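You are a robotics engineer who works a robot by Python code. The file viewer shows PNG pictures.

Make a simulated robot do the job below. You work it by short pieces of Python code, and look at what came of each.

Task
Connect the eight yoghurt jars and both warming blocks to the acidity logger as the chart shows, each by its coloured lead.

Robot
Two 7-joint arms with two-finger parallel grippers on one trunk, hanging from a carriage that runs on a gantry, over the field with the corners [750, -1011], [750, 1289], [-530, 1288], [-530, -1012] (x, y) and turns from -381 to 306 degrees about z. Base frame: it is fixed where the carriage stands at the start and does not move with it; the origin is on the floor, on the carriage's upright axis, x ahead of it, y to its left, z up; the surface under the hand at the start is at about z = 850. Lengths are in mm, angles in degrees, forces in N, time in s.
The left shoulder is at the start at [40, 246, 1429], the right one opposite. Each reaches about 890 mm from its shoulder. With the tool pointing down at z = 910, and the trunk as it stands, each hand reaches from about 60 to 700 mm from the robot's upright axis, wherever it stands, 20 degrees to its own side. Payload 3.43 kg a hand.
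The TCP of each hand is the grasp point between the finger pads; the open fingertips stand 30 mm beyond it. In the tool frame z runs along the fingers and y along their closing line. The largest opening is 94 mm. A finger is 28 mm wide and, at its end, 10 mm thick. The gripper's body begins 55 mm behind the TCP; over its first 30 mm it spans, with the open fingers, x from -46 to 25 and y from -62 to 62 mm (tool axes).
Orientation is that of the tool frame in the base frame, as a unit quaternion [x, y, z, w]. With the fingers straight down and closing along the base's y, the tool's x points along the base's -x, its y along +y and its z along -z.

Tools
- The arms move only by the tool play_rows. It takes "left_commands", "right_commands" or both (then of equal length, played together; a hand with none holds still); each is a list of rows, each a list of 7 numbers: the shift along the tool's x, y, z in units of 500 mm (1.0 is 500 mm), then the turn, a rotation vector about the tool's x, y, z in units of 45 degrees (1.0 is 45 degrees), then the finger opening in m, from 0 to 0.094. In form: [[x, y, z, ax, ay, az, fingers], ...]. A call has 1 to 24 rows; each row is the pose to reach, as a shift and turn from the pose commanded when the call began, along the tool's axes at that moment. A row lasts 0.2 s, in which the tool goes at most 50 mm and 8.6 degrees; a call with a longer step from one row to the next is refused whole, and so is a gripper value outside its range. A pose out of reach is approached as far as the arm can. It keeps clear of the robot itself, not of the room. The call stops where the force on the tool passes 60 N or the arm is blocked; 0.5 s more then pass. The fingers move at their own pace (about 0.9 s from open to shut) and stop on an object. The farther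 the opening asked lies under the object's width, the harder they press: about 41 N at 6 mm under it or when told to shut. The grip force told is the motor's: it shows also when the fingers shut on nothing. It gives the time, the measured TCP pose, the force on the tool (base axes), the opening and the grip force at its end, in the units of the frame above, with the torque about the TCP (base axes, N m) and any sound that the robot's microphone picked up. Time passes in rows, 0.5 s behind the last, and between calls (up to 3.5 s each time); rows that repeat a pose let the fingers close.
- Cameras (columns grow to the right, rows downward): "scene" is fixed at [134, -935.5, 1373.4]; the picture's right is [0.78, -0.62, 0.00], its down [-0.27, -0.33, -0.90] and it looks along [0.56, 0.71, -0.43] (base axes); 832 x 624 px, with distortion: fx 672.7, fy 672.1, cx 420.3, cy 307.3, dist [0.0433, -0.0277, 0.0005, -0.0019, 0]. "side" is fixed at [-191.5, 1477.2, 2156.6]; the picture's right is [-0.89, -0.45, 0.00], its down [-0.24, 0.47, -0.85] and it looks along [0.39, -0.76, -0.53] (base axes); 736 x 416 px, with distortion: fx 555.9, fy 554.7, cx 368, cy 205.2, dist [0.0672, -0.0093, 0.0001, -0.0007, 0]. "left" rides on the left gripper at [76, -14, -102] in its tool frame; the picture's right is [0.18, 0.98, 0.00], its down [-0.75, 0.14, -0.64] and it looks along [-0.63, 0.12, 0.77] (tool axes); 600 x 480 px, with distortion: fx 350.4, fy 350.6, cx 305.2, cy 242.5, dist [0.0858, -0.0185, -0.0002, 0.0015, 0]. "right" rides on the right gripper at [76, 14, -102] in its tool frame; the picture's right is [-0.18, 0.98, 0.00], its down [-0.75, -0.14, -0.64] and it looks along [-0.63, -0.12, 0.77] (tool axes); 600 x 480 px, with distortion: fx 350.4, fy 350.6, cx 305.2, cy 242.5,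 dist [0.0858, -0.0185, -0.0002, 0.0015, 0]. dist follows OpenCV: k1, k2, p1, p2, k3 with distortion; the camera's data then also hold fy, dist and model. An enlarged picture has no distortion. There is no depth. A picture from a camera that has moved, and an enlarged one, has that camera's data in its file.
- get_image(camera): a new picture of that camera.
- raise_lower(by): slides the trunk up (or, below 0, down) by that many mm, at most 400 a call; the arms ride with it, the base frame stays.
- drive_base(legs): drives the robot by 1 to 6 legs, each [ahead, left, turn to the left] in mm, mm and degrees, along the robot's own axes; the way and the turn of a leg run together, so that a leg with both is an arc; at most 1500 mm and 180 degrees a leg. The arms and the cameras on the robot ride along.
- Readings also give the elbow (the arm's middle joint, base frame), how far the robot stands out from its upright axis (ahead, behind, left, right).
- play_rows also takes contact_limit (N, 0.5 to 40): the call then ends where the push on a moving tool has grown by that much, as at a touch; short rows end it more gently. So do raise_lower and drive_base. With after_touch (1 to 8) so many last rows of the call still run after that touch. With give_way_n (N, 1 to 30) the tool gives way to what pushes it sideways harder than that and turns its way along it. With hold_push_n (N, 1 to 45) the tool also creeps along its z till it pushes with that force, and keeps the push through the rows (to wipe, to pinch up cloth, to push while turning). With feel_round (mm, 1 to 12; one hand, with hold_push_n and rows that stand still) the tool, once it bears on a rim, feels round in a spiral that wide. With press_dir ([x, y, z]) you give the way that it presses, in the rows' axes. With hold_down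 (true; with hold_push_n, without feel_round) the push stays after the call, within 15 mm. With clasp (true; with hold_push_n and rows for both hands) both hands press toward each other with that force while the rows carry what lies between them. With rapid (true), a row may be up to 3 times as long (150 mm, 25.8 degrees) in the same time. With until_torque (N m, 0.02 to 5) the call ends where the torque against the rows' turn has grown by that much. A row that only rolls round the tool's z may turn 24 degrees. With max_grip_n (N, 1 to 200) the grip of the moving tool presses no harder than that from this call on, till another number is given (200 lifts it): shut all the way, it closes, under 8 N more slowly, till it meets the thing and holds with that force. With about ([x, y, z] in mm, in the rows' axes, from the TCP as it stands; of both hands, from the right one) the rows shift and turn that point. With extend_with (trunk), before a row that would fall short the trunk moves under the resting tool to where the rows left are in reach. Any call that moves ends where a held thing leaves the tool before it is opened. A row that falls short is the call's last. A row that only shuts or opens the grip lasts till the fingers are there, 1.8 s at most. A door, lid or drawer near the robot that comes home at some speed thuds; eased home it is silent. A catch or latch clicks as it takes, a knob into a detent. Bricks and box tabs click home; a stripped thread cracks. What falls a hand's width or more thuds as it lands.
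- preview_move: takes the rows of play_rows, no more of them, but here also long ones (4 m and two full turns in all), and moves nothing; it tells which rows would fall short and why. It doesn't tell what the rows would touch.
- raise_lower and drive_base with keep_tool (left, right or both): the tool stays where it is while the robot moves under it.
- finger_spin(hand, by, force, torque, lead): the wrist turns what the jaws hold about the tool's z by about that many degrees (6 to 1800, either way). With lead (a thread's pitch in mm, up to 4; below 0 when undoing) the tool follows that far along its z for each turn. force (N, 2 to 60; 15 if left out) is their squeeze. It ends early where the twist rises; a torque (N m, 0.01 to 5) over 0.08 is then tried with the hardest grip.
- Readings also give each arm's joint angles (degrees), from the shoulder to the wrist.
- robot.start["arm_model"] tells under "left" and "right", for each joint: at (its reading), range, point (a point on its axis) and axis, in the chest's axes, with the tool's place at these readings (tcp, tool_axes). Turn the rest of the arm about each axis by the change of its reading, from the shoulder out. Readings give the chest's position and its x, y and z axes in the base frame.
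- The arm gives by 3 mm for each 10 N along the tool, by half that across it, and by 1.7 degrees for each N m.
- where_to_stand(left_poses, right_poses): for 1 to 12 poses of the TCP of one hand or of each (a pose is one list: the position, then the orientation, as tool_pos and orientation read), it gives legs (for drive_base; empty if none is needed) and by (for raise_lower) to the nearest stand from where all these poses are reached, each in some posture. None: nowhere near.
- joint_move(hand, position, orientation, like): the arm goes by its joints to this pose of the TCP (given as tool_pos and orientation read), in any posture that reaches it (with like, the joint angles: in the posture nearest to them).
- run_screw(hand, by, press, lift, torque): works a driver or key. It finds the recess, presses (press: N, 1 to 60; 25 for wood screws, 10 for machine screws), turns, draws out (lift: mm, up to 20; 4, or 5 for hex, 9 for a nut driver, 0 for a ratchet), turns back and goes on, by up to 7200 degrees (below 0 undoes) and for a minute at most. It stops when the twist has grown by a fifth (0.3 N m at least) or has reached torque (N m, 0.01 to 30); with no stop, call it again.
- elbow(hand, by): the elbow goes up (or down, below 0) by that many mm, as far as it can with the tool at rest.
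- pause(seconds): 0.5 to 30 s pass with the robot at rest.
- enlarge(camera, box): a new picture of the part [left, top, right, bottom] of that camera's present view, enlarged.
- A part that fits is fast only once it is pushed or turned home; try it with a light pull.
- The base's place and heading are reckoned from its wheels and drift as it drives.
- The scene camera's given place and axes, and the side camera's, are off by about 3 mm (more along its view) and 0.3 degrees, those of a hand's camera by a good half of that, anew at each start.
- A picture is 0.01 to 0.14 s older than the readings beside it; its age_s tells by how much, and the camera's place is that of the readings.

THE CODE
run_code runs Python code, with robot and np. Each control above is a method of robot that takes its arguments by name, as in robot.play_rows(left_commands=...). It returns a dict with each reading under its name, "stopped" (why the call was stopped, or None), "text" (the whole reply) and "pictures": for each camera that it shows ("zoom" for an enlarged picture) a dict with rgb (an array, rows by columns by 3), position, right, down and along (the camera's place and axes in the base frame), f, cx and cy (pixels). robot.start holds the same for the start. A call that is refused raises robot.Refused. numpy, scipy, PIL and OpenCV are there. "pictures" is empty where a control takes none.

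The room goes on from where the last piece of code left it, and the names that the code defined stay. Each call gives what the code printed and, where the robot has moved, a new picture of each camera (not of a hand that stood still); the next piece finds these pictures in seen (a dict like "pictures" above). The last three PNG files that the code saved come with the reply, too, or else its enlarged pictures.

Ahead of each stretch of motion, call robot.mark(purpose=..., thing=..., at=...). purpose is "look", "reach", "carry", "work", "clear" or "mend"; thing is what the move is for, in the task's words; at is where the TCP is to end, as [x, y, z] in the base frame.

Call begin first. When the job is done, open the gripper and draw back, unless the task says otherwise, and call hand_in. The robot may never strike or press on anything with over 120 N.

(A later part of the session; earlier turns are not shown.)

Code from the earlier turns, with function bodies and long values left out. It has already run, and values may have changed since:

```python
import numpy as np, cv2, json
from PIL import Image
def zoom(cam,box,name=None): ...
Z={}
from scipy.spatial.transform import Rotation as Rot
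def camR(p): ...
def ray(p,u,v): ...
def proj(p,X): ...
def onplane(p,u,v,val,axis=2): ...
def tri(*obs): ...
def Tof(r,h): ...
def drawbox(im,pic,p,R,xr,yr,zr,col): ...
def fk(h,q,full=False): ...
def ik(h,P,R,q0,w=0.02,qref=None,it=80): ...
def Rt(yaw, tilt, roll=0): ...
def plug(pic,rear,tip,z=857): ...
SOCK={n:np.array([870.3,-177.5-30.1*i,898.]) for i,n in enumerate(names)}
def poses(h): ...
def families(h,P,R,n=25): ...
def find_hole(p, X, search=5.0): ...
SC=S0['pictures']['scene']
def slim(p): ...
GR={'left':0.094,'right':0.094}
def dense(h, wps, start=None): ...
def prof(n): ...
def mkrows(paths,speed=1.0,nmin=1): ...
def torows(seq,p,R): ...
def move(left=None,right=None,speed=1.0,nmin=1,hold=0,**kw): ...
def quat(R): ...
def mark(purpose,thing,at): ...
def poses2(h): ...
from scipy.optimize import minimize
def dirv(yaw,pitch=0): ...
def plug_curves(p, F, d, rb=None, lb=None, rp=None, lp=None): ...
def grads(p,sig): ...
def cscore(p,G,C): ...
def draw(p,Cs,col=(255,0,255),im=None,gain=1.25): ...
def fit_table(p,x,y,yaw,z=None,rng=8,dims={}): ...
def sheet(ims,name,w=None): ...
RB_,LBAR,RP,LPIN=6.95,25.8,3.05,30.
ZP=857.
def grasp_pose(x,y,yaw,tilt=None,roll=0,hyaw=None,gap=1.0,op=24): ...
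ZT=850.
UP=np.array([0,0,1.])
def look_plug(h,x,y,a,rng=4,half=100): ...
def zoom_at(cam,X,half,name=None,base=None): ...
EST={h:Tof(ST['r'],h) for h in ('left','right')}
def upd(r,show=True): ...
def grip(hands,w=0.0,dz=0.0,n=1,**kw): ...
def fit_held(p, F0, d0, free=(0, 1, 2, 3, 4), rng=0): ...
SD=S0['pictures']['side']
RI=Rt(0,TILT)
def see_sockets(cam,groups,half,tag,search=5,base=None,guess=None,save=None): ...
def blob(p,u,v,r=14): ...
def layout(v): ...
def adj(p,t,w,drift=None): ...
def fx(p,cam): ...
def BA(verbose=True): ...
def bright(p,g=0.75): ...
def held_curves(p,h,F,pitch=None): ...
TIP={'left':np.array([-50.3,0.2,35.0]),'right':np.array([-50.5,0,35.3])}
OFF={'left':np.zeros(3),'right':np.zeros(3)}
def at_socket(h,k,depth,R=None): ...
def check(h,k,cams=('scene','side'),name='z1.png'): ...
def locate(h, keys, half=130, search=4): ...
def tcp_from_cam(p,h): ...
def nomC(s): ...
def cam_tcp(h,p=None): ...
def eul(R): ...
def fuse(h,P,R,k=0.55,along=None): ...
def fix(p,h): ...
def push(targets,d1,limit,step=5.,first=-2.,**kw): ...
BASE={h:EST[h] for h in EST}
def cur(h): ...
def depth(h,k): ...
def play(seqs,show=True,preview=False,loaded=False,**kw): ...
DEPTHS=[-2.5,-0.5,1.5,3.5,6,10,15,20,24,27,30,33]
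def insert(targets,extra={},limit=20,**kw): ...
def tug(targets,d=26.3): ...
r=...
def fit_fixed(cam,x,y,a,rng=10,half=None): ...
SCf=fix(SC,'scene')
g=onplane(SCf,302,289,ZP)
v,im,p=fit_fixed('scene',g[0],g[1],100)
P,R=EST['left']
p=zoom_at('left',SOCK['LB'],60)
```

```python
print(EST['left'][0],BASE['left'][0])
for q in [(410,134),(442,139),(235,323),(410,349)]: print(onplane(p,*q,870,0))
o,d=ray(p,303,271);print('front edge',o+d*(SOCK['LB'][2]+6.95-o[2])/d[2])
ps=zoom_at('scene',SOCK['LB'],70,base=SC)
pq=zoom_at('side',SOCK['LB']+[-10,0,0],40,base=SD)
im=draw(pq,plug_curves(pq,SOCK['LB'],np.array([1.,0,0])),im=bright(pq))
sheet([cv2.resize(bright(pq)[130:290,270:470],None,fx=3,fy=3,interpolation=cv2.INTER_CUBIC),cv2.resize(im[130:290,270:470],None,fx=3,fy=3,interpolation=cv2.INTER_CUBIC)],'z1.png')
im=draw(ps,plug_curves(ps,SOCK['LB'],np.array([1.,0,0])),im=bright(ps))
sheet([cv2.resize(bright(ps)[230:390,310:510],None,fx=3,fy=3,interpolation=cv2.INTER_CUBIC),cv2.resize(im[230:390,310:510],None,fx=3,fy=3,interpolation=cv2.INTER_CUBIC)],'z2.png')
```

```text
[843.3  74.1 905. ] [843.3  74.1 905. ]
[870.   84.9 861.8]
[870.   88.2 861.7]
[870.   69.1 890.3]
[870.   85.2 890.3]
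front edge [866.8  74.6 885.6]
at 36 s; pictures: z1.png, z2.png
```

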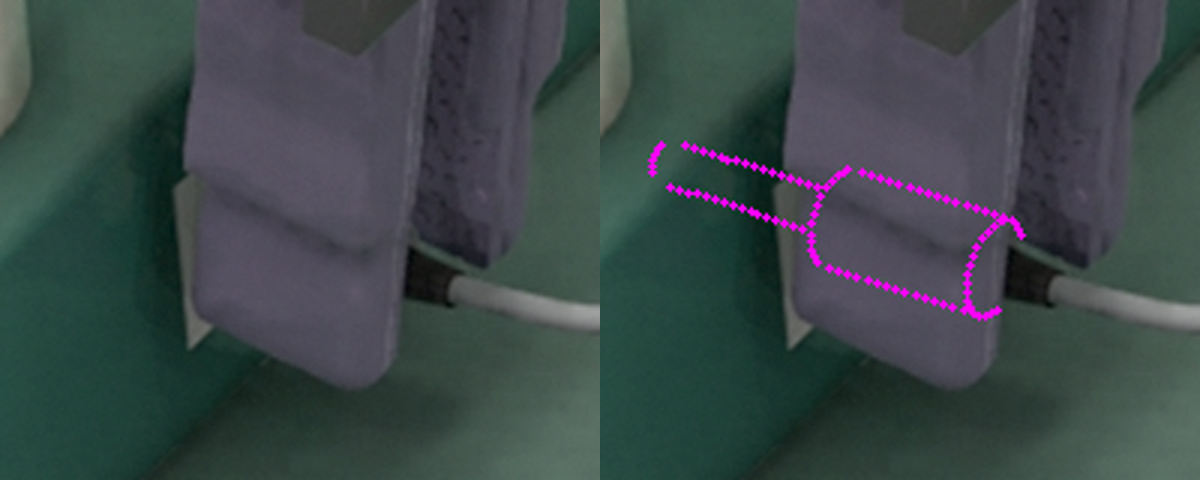

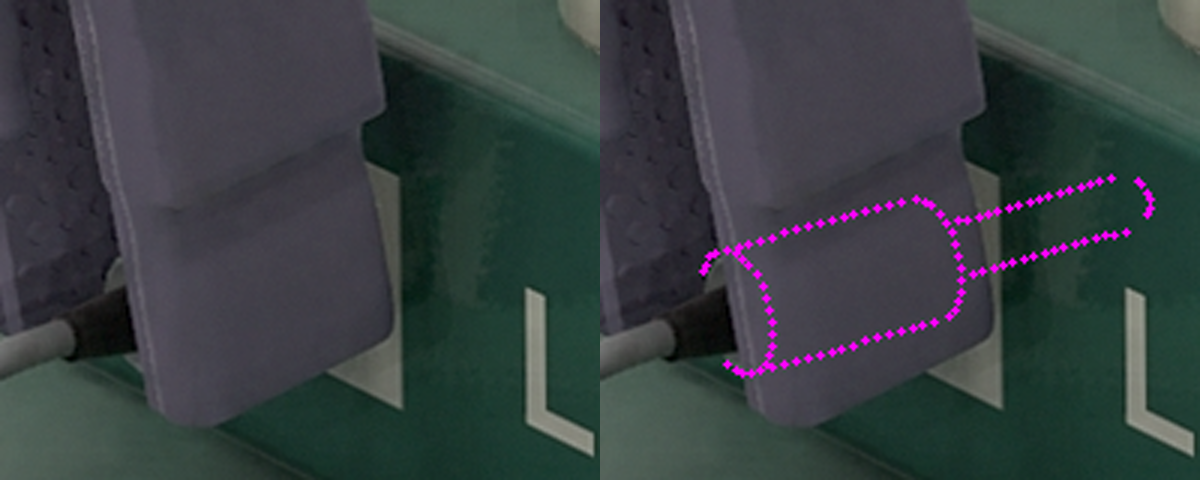

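```python
p=fix(zoom('scene',[360,265,470,348]),'scene');Image.fromarray(bright(p)).save('z1.png')
p=fix(zoom('scene',[430,295,560,392]),'scene');Image.fromarray(bright(p)).save('z2.png')
v,im,p=fit_fixed('scene',752,-570,-95);print('grey R',v)
v2,im2,p=fit_fixed('scene',807,-755,-88);print('orange R',v2)
sheet([im,im2],'z3.png')
```

```text
grey R [ 751.3 -572.1  -94.4]
orange R [ 812.7 -754.   -87.7]
at 36 s; pictures: z1.png, z2.png, z3.png
```

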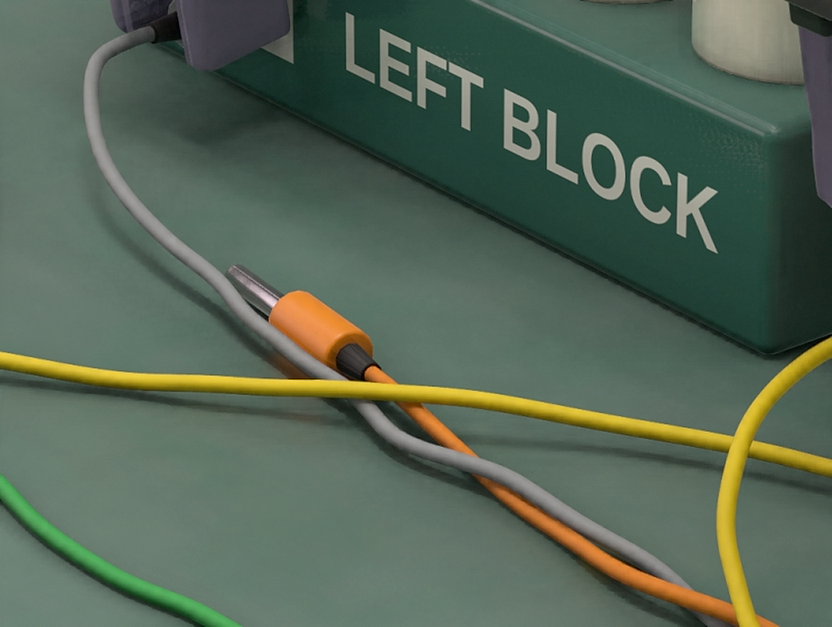

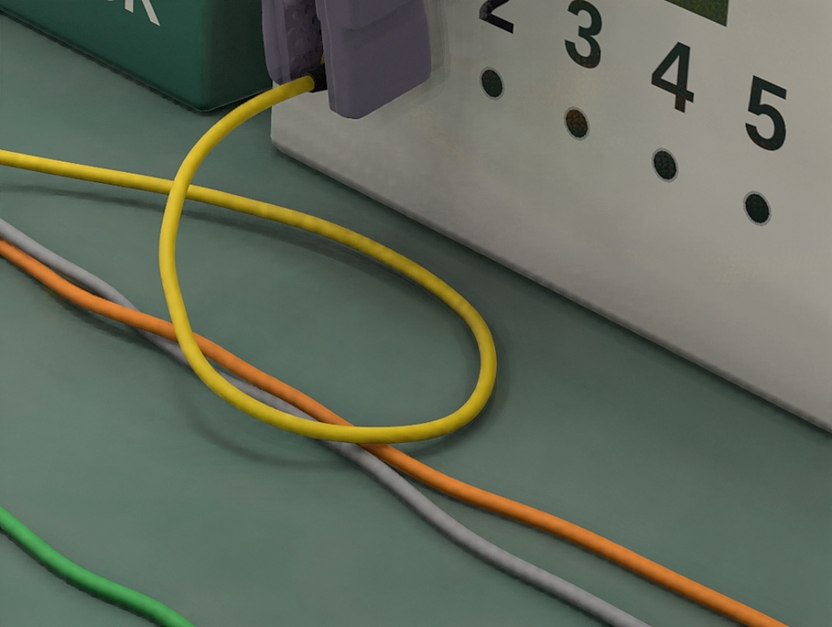

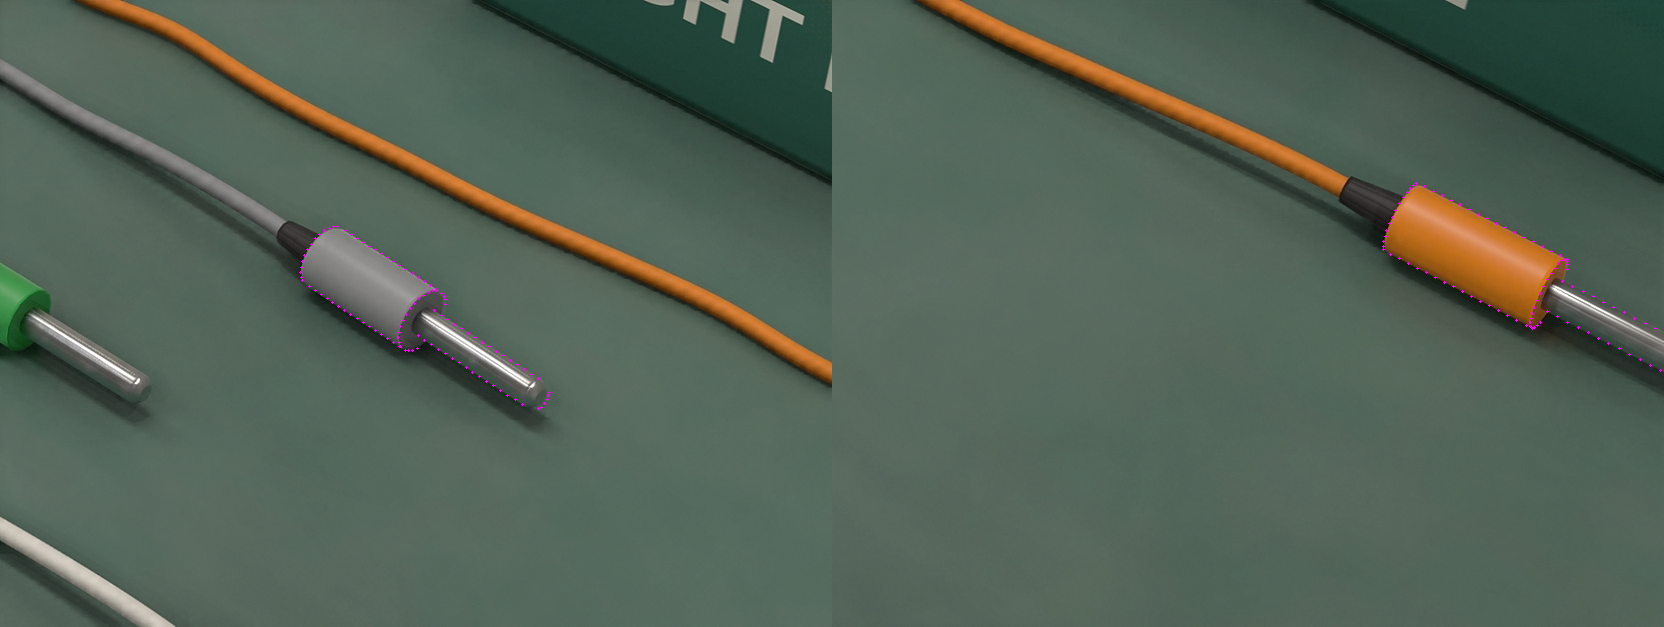

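```python
def grasp_pose(x,y,yaw,tilt=10,roll=0,hyaw=None,gap=0.3,op=24,back=19.5,lift=None):
    R=Rt(yaw if hyaw is None else hyaw,tilt,roll)
    G=np.array([x,y,ZP])-back*dirv(yaw)
    cs=np.array([[a,b,30.] for a in (-14,14) for b in (-op/2-9,op/2+9)])@R.T
    zt=ZT+gap-cs[:,2].min()
    t=(ZP-zt)/R[2,2]
    return G-R[:,2]*t,R,t
def away(h,up=32,back=22):
    P,R=cur(h);return [(P+[-back*0.35,0,up*0.4],R),(P+[-back,0,up],R)]
def go(left=None,right=None,release={},speed=0.9,nmin=1,**kw):
    # optional first row that only opens the grip, then the paths
    for h,w in release.items(): GR[h]=w
    paths={h:dense(h,w) for h,w in (('left',left),('right',right)) if w}
    seqs=mkrows(paths,speed,nmin)
    if release:
        for h in seqs: seqs[h]=[(*cur(h),GR[h])]+seqs[h]
    return play(seqs,**kw)
gl=grasp_pose(692.1,124.3,94.9,tilt=3,roll=7,op=19);gr=grasp_pose(751.3,-572.1,-94.4)
print(gl[0],gl[2],gr[0],gr[2])
mark('reach','yellow and grey leads',gl[0])
r=go(left=away('left')+[([750,90,950],Rt(50,7,3),0.021),(gl[0]+35*UP,gl[1],0.020)],
     right=away('right')+[([785,-330,975],Rt(-35,10),0.024),([755,-510,950],Rt(-85,10),0.026),(gr[0]+35*UP,gr[1],0.026)],release={'right':0.021})
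def look_plug(h,x,y,a,rng=4,half=100):
    p=zoom_at(h,np.array([x,y,ZP])-3*dirv(a),half);v=fit_table(p,x,y,a,rng=rng)
    return v,draw(p,plug_curves(p,np.array([v[0],v[1],ZP]),dirv(v[2])),im=bright(p,0.85)),p
vl,i1,p1=look_plug('left',692.1,124.3,94.9);vr,i2,p2=look_plug('right',751.3,-572.1,-94.4)
print(vl,vr);sheet([i1,i2],'z1.png')
```

```text
[697.1 103.8 883. ] 26.24876099084127 [ 753.1 -548.2  882.3] 25.665219430283997
t=42.2 stopped=None
 left: [696.4 102.9 917. ] yaw 94.9 roll 7.0 tilt 3.4 F [0.2, -0.7, 0.0] T [0.0, 0.02, -0.01] w 20.2 g 0.0 q [-7, 3, 21, 92, 7, -92, 67]
 right: [ 751.9 -548.5  916.3] yaw -94.5 roll 0.2 tilt 10.1 F [0.5, -0.1, -0.2] T [0.01, -0.03, -0.01] w 25.4 g 0.1 q [-3, 11, -20, 92, 10, -89, 104] 
   left measured-aim [-0.3 -0.6 -1. ]
   right measured-aim [-1.4  0.8 -0.3]
[689.8 124.   99.6] [ 753.6 -569.6  -94. ]
at 42 s; pictures: scene, right, left, side, z1.png
```

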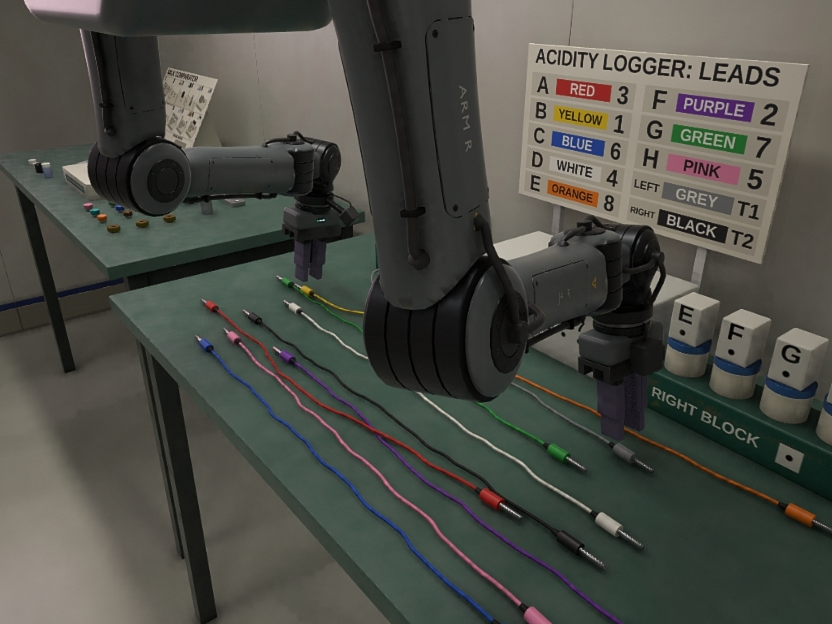

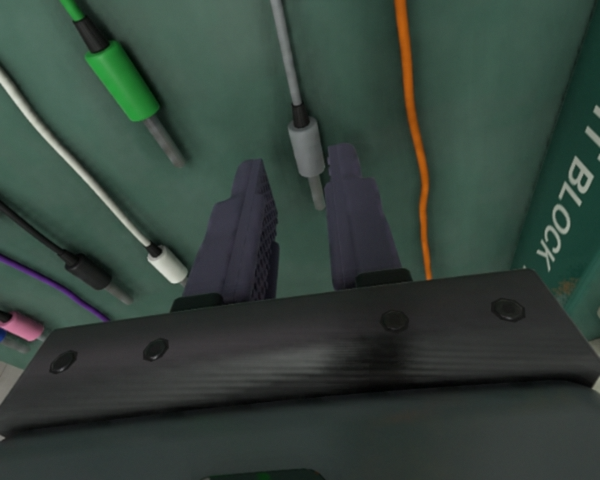

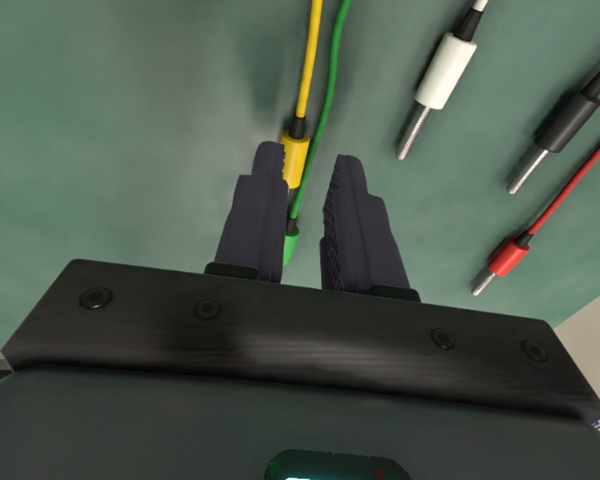

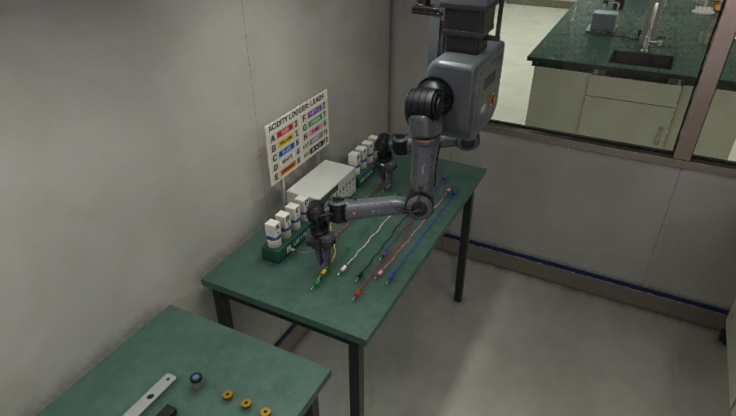

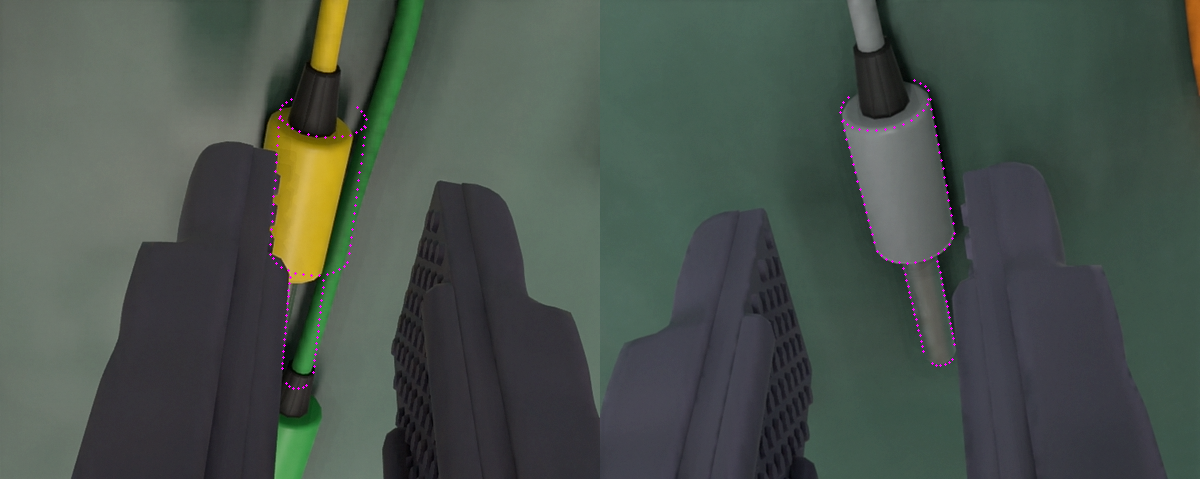

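```python
def colmask(p,seed_uv,tol=0.07):
    im=cv2.GaussianBlur(p['rgb'].astype(np.float32),(0,0),1)+4;ch=im/im.sum(2,keepdims=True)
    c=ch[int(seed_uv[1]),int(seed_uv[0])];return np.linalg.norm(ch-c,axis=2)<tol
def barrel_poly(p,F,d):
    e1=np.cross(d,[0,0,1.]);e1/=np.linalg.norm(e1);e2=np.cross(d,e1);a=np.linspace(0,2*np.pi,32)
    c=RB_*(np.outer(np.cos(a),e1)+np.outer(np.sin(a),e2));return cv2.convexHull(proj(p,np.vstack([F+c,F+c-LBAR*d])).astype(np.float32))
ims=[]
for v in [(692.1,124.3,94.9),(693.3,125,95.5),(694.3,125,96)]:
    ims.append(draw(p1,plug_curves(p1,np.array([v[0],v[1],ZP]),dirv(v[2])),im=bright(p1))[40:420,180:460])
sheet([cv2.resize(i,None,fx=1.6,fy=1.6) for i in ims],'z1.png')
for q in [(393,60),(370,140),(347,210),(327,280),(310,340)]: print(onplane(p1,*q,853),onplane(p1,*q,857))
```

```text
[684.7  88.8 853. ] [685.8  87.2 857. ]
[684.3 102.9 853. ] [685.4 100.9 857. ]
[684.4 116.6 853. ] [685.5 114.3 857. ]
[684.  131.7 853. ] [685.1 129.1 857. ]
[683.6 146.  853. ] [684.7 143.  857. ]
at 42 s; pictures: z1.png
```

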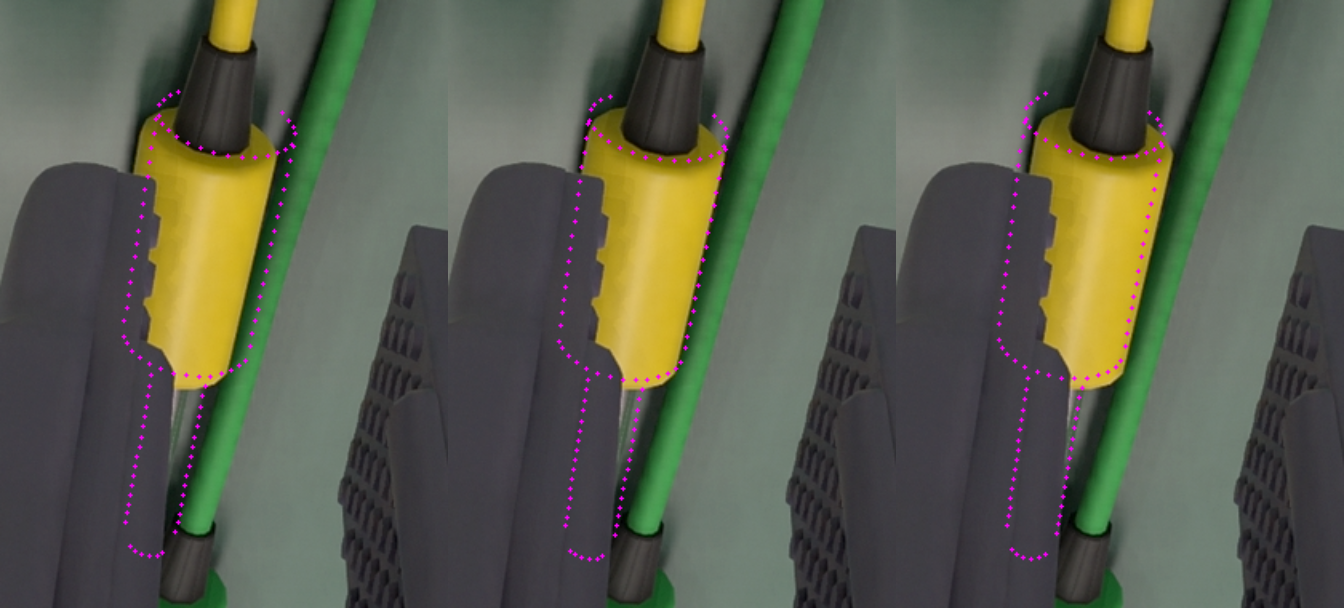

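```python
gl=grasp_pose(693.5,126,94.5,tilt=3,roll=7,op=17,gap=0.0);gr=grasp_pose(753.0,-570.4,-94.2,gap=0.0)
GR['left']=0.017
r=move(left=[(gl[0]+18*UP,gl[1],0.017),(gl[0],gl[1],0.017)],right=[(gr[0]+18*UP,gr[1]),(gr[0],gr[1])],nmin=7,contact_limit=5)
print(gl[0],gl[2],gr[0],gr[2])
ims=[]
for h in ['left','right']:
    P,R=EST[h];p=zoom_at(h,P+R@[-8,0,26],80);ims.append(bright(p))
sheet(ims,'z1.png')
P,R=EST['left'];p=zoom_at('scene',P+R@[-8,0,26],50,base=SC);Image.fromarray(bright(p)).save('z2.png')
```

```text
t=44.3 stopped=None
 left: [699.1 105.9 882.7] yaw 94.4 roll 7.0 tilt 3.4 F [-0.1, 0.3, 0.2] T [-0.02, 0.03, 0.01] w 17.4 g 0.6 q [-6, 3, 21, 85, 7, -86, 67]
 right: [ 754.8 -546.8  882.8] yaw -94.4 roll 0.2 tilt 10.1 F [0.5, -0.2, -0.6] T [-0.04, 0.03, -0.02] w 25.4 g 0.1 q [-1, 9, -20, 84, 10, -84, 104] 
   left measured-aim [0.9 0.1 0.4]
   right measured-aim [0.3 0.2 0.5]
[698.3 105.5 882.6] 25.823140183776953 [ 754.8 -546.6  882. ] 25.360591446718317
at 44 s; pictures: scene, right, left, side, z1.png, z2.png
```

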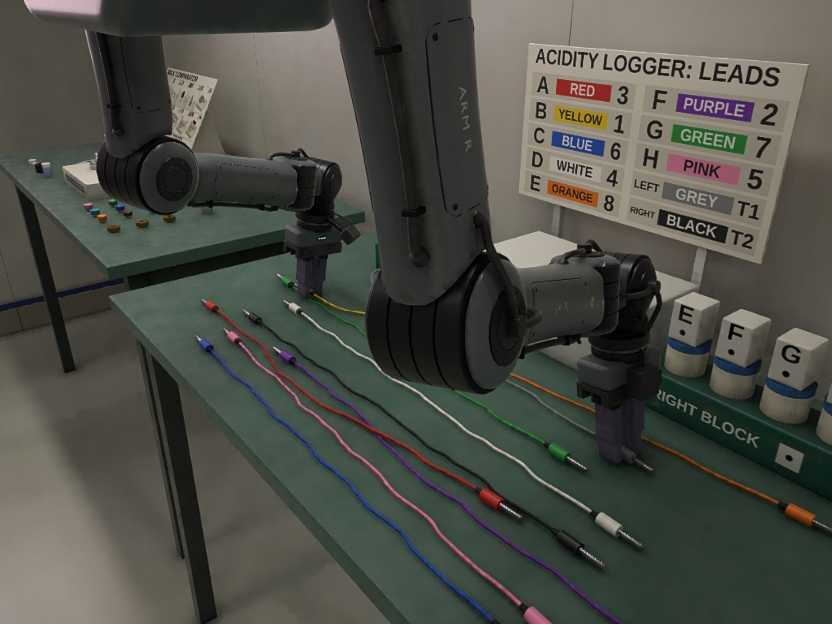

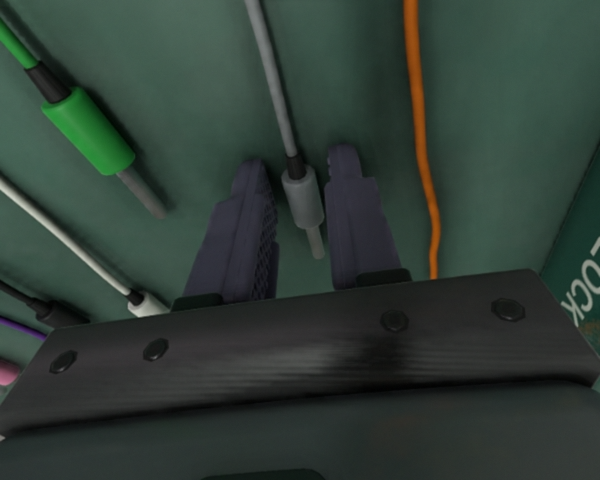

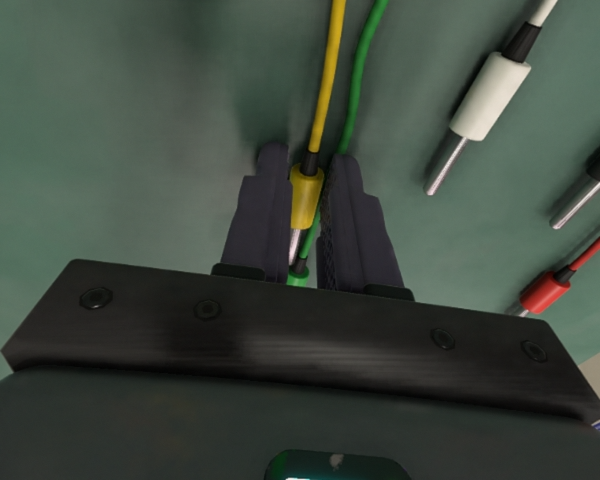

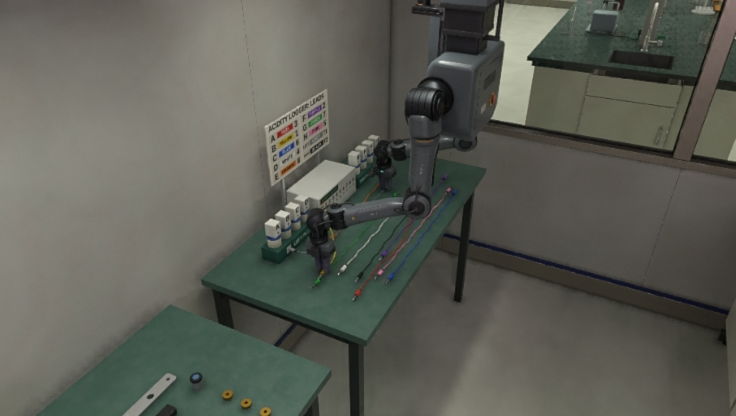

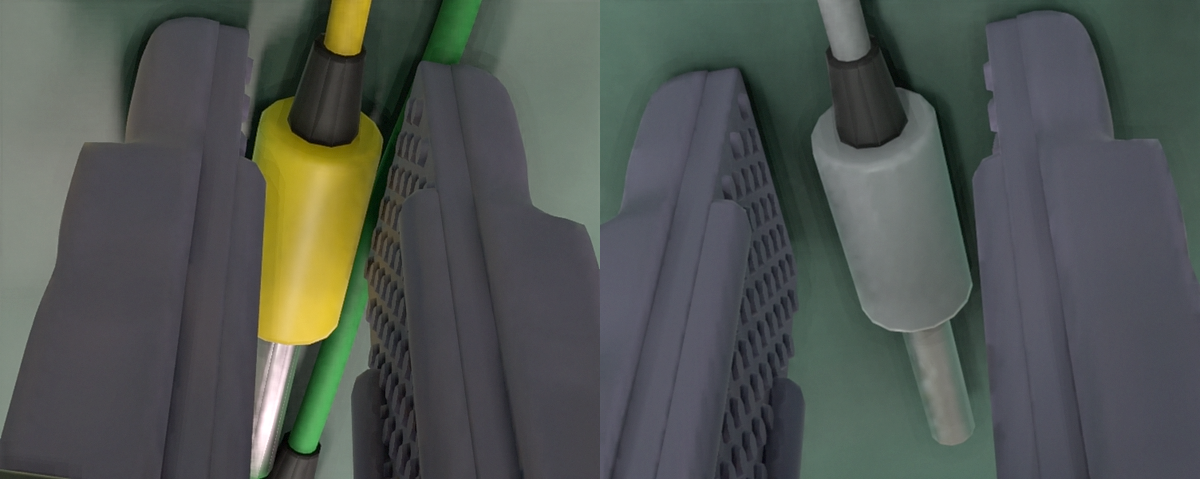

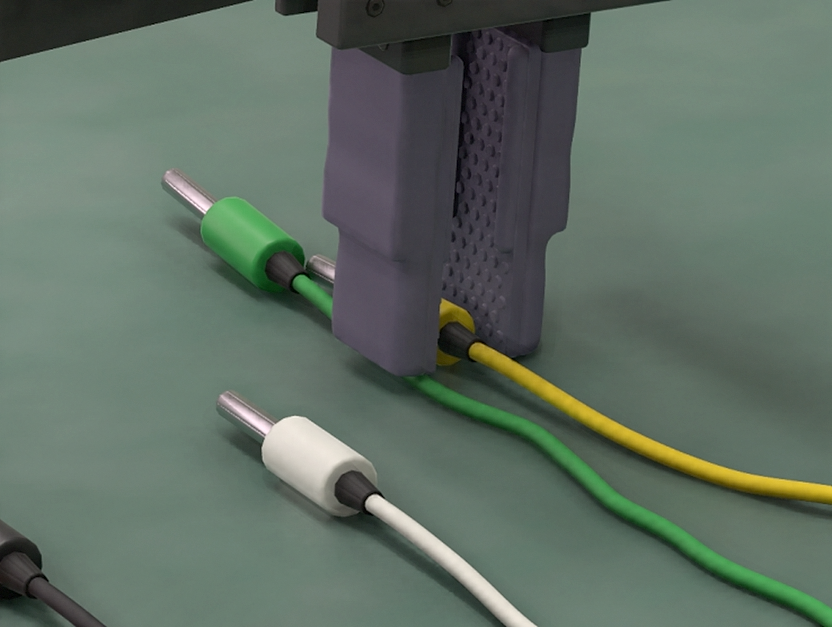

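```python
def tool_dir(pitch,yaw=0): return Rot.from_euler('yz',[pitch,yaw],degrees=True).apply([-1,0,0])
def ring(p,F,d,r,s,a0,a1,n):
    w=np.array(p['position'])-F;wp=w-(w@d)*d;e1=wp/np.linalg.norm(wp);e2=np.cross(d,e1);a=np.radians(np.linspace(a0,a1,n))
    return F+s*d+r*(np.outer(np.cos(a),e1)+np.outer(np.sin(a),e2))
def nelder(f,x,st,args=()):
    x=np.array(x,float);r=minimize(f,x,args=args,method='Nelder-Mead',options=dict(initial_simplex=np.vstack([x,x+np.diag(st)]),xatol=0.02,fatol=1e-4));return r.x,r.fun
PRE={}
for h,g,tl in (('left',gl,3),('right',gr,10)):
    P,R=EST[h];p=zoom_at(h,P+R@[-12,0,26],80)
    v=fit_table(p,*( (693.5,126,94.5) if h=='left' else (753,-570.4,-94.2)),rng=0)
    F=np.array([v[0],v[1],ZP]);d=dirv(v[2]);PRE[h]=(R.T@(F-P),R.T@d);print(h,v,PRE[h][0],np.round(PRE[h][1],3).tolist())
    G=grads(p,1.5)
    for nm,x0 in (('base',[4.2,-25.8]),('end',[2.9,-36])):
        f=lambda x:-cscore(p,G,[ring(p,F,d,x[0],x[1] if nm=='end' else -LBAR,-110,110,24) if nm=='base' else ring(p,F,d,x[0],x[1],-100,100,24)])
        print(nm,np.round(nelder(f,x0,[.3,.5])[0],2).tolist())
    Z['pre'+h]=draw(p,plug_curves(p,F,d)+[ring(p,F,d,4.2,-LBAR,-110,110,24),ring(p,F,d,2.9,-36,-180,180,24)],im=bright(p))
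sheet([Z['preleft'],Z['preright']],'z1.png')
grip(['left','right'],0.0)
ims=[]
for h in ['left','right']:
    P,R=EST[h];p=zoom_at(h,P+R@[-3,0,24],60);F,d=PRE[h];F=F*[1,0,1];d=d*[1,0,1]
    ims.append(draw(p,plug_curves(p,P+R@F,R@d)+[ring(p,P+R@F,R@d,4.2,-LBAR,-110,110,24),ring(p,P+R@F,R@d,2.9,-36,-180,180,24)],im=bright(p)))
sheet(ims,'z2.png')
```

```text
left [694.  125.5  94.8] [-18.8   0.1  27.1] [-0.998, 0.006, 0.056]
base [3.75, -25.38]
end [2.17, -35.89]
right [ 753.4 -568.7  -93.8] [-17.6   0.1  28.8] [-0.985, 0.009, 0.175]
base [3.54, -25.34]
end [2.72, -35.57]
t=45.0 stopped=None
 left: [699.5 106.1 882.8] yaw 94.2 roll 7.3 tilt 3.0 F [0.0, 1.6, 0.5] T [0.01, 0.01, 0.02] w 12.6 g 40.8 q [-5, 3, 22, 84, 7, -87, 66]
 right: [ 754.9 -546.7  882.8] yaw -94.1 roll 0.2 tilt 10.1 F [-0.6, 0.5, 0.2] T [-0.01, -0.01, -0.01] w 12.5 g 41.3 q [-2, 9, -20, 84, 10, -83, 103] {'left_mean force': [0.1, -0.19, 0.35], 'right_mean force': [0.0, 0.05, 0.02]}
   left measured-aim [ 0.6  0.3 -0.2]
   right measured-aim [ 0.6 -0.5  0.6]
at 45 s; pictures: scene, right, left, side, z1.png, z2.png
```

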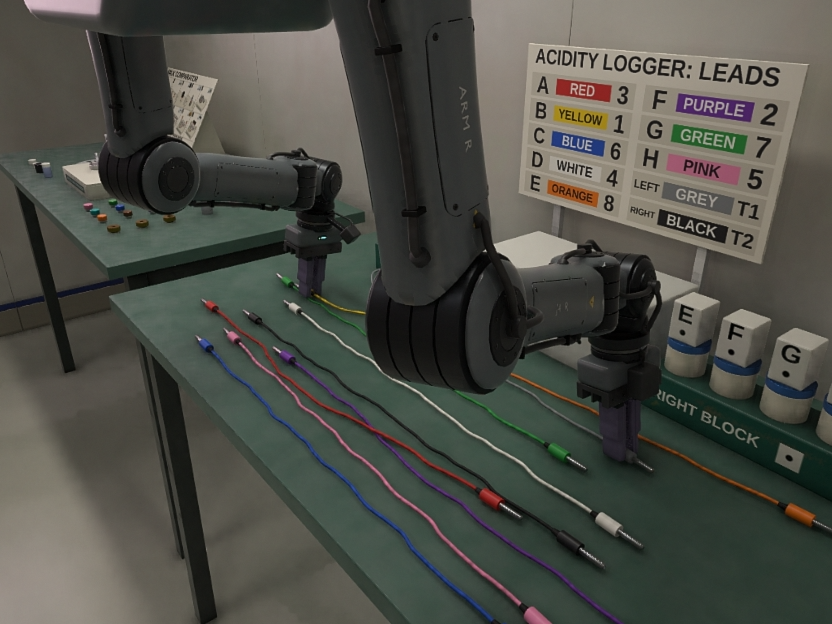

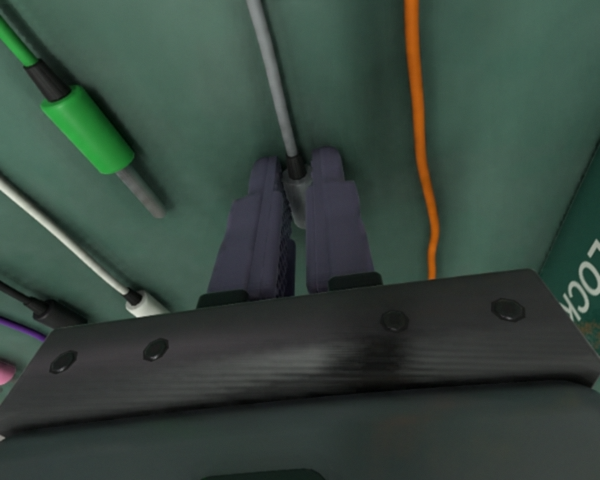

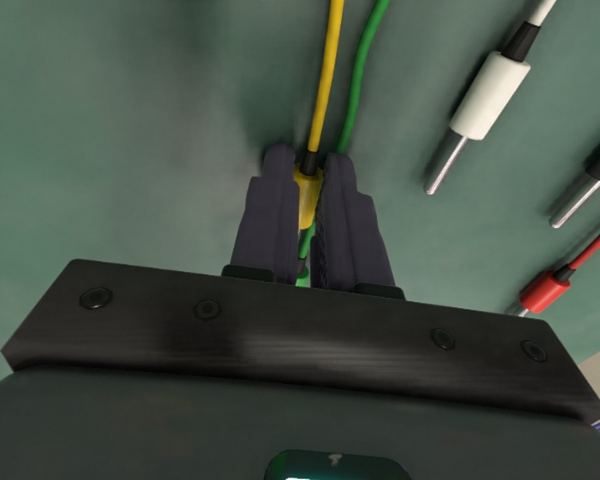

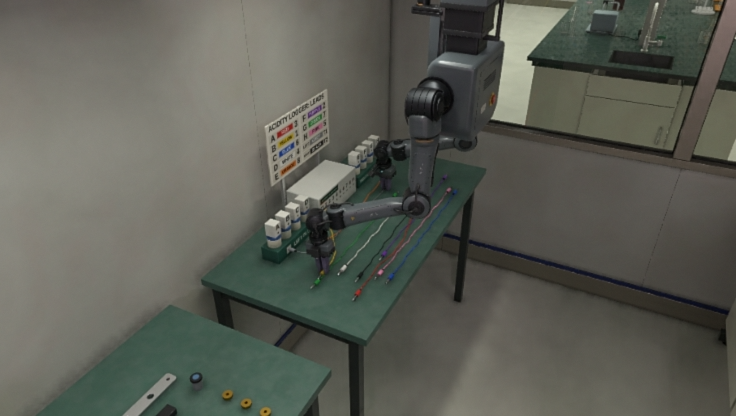

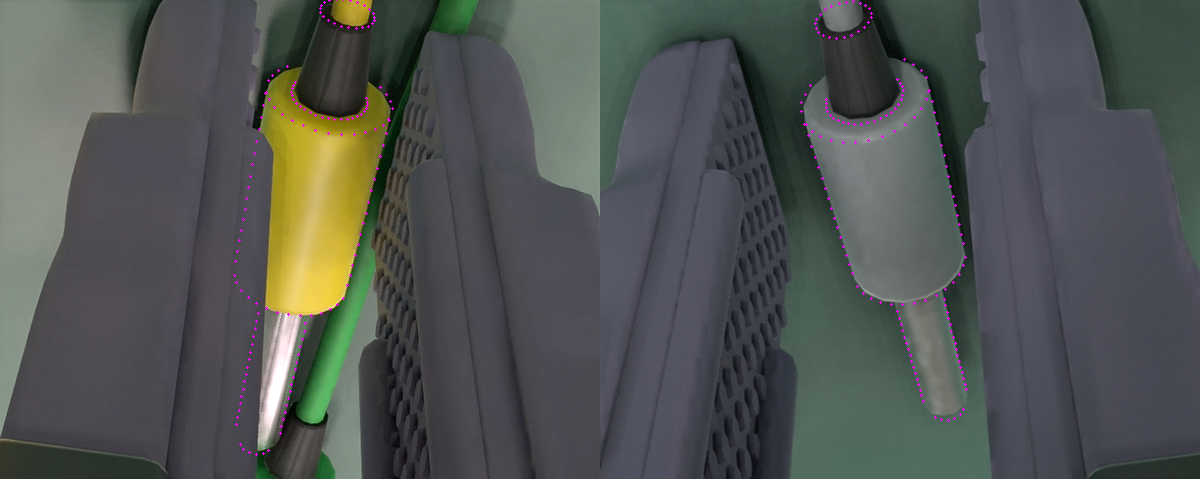

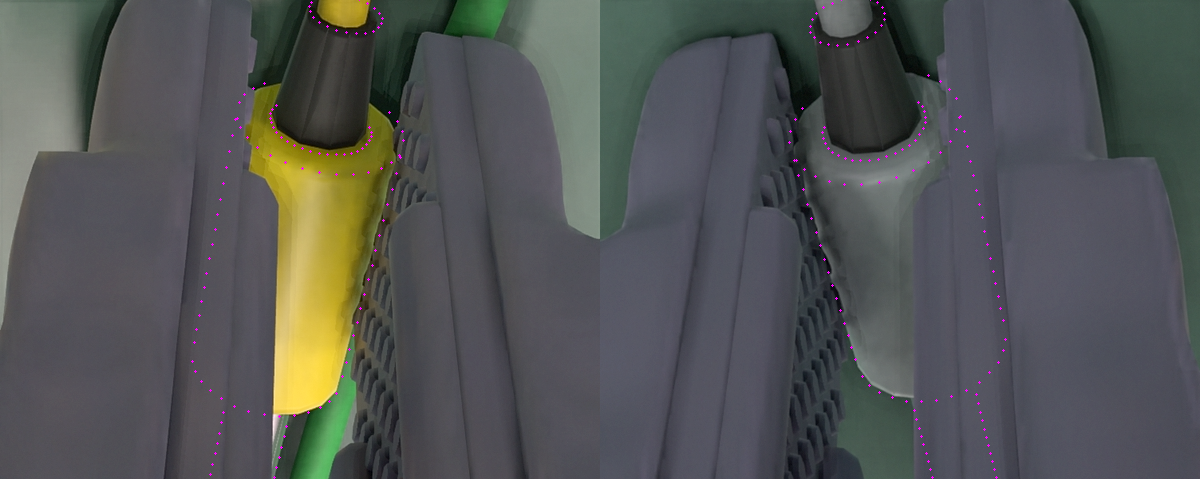

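```python
RIH={};FH={}
def set_held(h,F,d):
    F=np.array([F[0],0.1,F[2]]);pitch=np.degrees(np.arctan2(d[2],-d[0]));FH[h]=(F,pitch)
    TIP[h]=F+LPIN*tool_dir(pitch);RIH[h]=Rt(0,pitch);print(h,'tip',TIP[h],'pitch',round(pitch,1))
def at_socket(h,k,depth,R=None):
    return SOCK[k]+OFF[h]+[depth,0,0]-RIH[h]@TIP[h]
for h in PRE: set_held(h,*PRE[h])
OFF={'left':np.array([0,0,0.45]),'right':np.array([0,0,0.45])}
def stop_pose(h,k,back=12,up=9): return at_socket(h,k,-back)+up*UP,RIH[h]
pl,Rl=cur('left');pr,Rr_=cur('right')
a=stop_pose('left','B');b=stop_pose('right','T1');print(a[0],b[0])
mark('carry','yellow lead to jar B and grey lead to T1',a[0])
r=go(left=[(pl+[3,0,22],Rl),([750,80,965],Rt(55,3,3)),(a[0]+[-14,4,0],Rt(8,3)),a],
     right=[(pr+[3,0,22],Rr_),([790,-480,940],Rt(-45,10)),([800,-330,955],Rt(-8,10)),([800,-205,955],RIH['right']),b],speed=0.8)
off,ob=locate('left',['A','C','D']);off2,ob2=locate('right',['1','2','3','4','5','6'])
Image.fromarray(bright(zoom_at('scene',SOCK['T1']+[-60,0,-20],100,base=SC))).save('z1.png')
```

```text
left tip [-48.8   0.1  28.8] pitch 3.2
right tip [-47.1   0.1  34. ] pitch 10.1
[ 825.6   41.3 1005.2] [ 805.5 -176.6  935.4]
t=50.2 stopped=None
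 left: [ 824.4   41.5 1006. ] yaw -0.1 roll 0.0 tilt 3.3 F [0.7, -0.7, 0.4] T [0.02, -0.06, -0.01] w 12.6 g 41.1 q [8, -2, 25, 93, -30, -97, 5]
 right: [ 803.8 -178.5  935.2] yaw -0.2 roll 0.0 tilt 9.9 F [0.3, 0.2, 1.5] T [-0.04, -0.03, -0.02] w 12.5 g 40.4 q [31, -14, -55, 50, -30, -70, 84] 
   left measured-aim [-1.8  0.1  1. ]
   right measured-aim [-1.2 -1.6  0.1]
left seen ['C', 'D'] offset [-0.46, 0.11, 0.02] rms 0.03
right seen ['3', '4', '5', '6'] offset [1.01, 1.16, 0.73] rms 0.07
at 50 s; pictures: scene, right, left, side, z1.png
```

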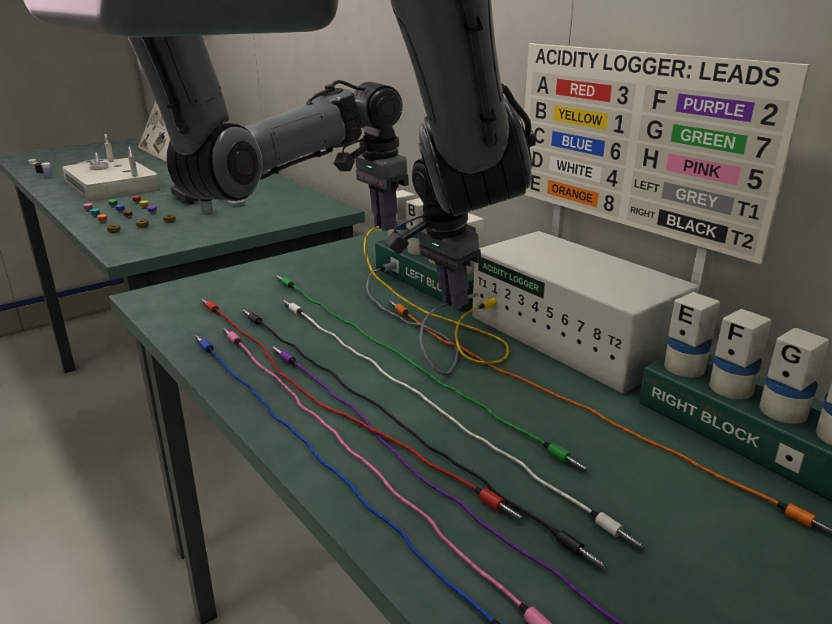

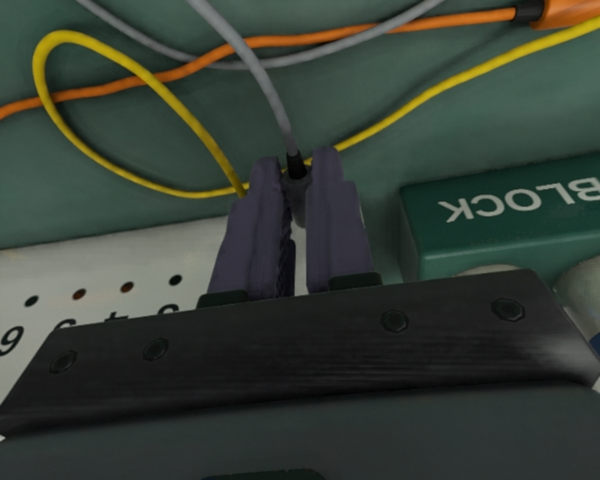

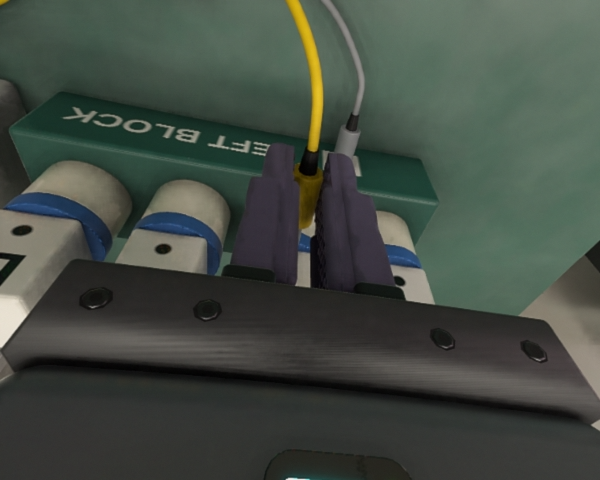

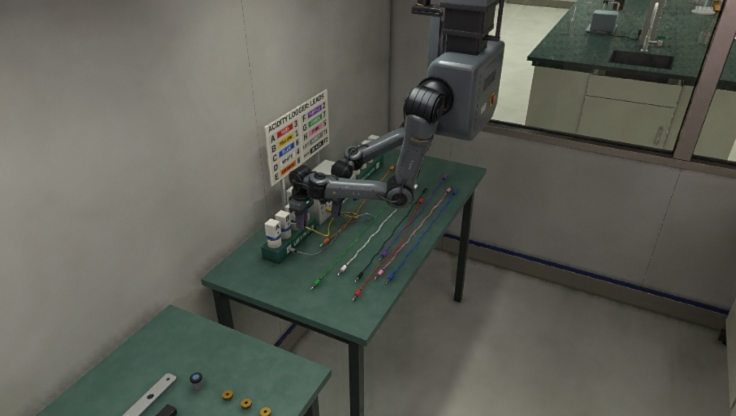

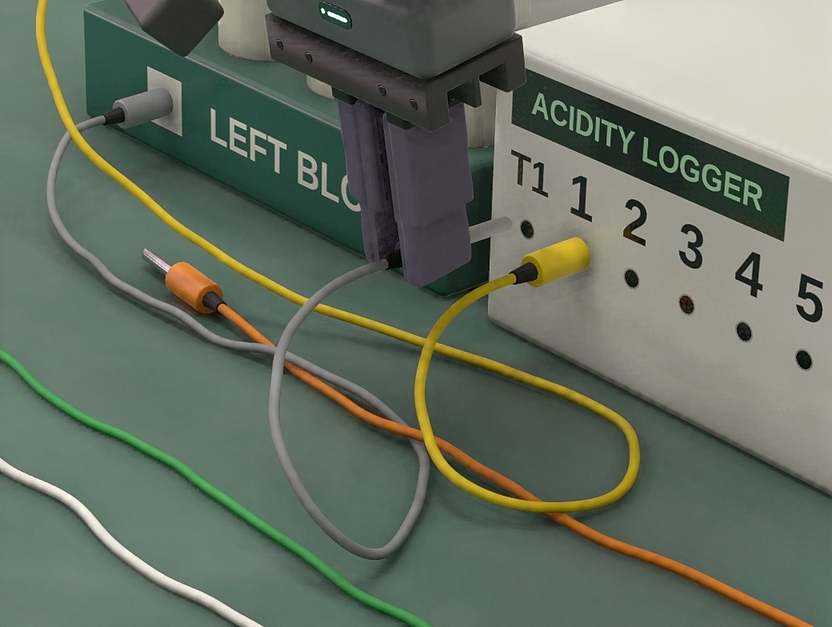

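```python
def apply_loc(h,off):
    if off is not None: EST[h]=(EST[h][0]-off,EST[h][1]);BASE[h]=EST[h]
apply_loc('left',off);apply_loc('right',off2)
RBASE,REND,SEND=3.6,2.7,-35.6
def held_fit(h,show=None):
    # shift along the plug and pitch, from the barrel's front edge and the strain relief's foot
    P,R=EST[h];p=zoom_at(h,P+R@[-3,0,24],60);F0,p0=FH[h];G0=F0-15*tool_dir(p0)
    def curves(x):
        d=tool_dir(p0+x[1]);F=P+R@(G0+(15+x[0])*d);d=R@d
        c=ring(p,F,d,6.8,0,-70,70,41);u=proj(p,c)[:,0];uf=proj(p,P+R@[14.5,-4.2 if h=='left' else 4.2,-25])[0]
        c=c[(u>uf+12) if h=='left' else (u<uf-12)]
        return [c,ring(p,F,d,RBASE,-LBAR,-60,60,len(c))]
    G=grads(p,2.0);best=min([(-cscore(p,G,curves((a,b))),a,b) for a in np.arange(-2,2.1,.25) for b in np.arange(-4,4.1,.5)])
    x,_=nelder(lambda x:-cscore(p,G,curves(x)),best[1:],[.2,.4])
    im=draw(p,curves(x),im=bright(p));im=draw(p,curves((0,0)),col=(0,255,255),im=im)
    print(h,'held shift',round(x[0],2),'pitch',round(x[1],2));return x,im[:,130:470]
xl,i1=held_fit('left');xr,i2=held_fit('right')
def pin_img(h,cam='scene'):
    P,R=EST[h];p=zoom_at(cam,P+R@TIP[h],70 if cam=='scene' else 60,base=SC if cam=='scene' else SD);F,pt=FH[h]
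    im=draw(p,plug_curves(p,P+R@F,R@tool_dir(pt))[2:4]+plug_curves(p,P+R@F,R@tool_dir(pt))[-1:],im=bright(p));H,W=im.shape[:2]
    u,v=np.clip(proj(p,P+R@TIP[h]),[130,80],[W-70,H-80]).astype(int) if cam=='scene' else np.clip(proj(p,P+R@TIP[h]),[40,40],[W-60,H-40]).astype(int)
    c=im[v-80:v+80,u-130:u+70] if cam=='scene' else im[v-40:v+40,u-40:u+60]
    return cv2.resize(c,(600,480),interpolation=cv2.INTER_CUBIC)
sheet([i1,i2],'z1.png');sheet([pin_img('left'),pin_img('left','side'),pin_img('right')],'z2.png')
```

```text
left held shift -0.3 pitch 1.1
right held shift -0.43 pitch 0.99
at 50 s; pictures: z1.png, z2.png
```

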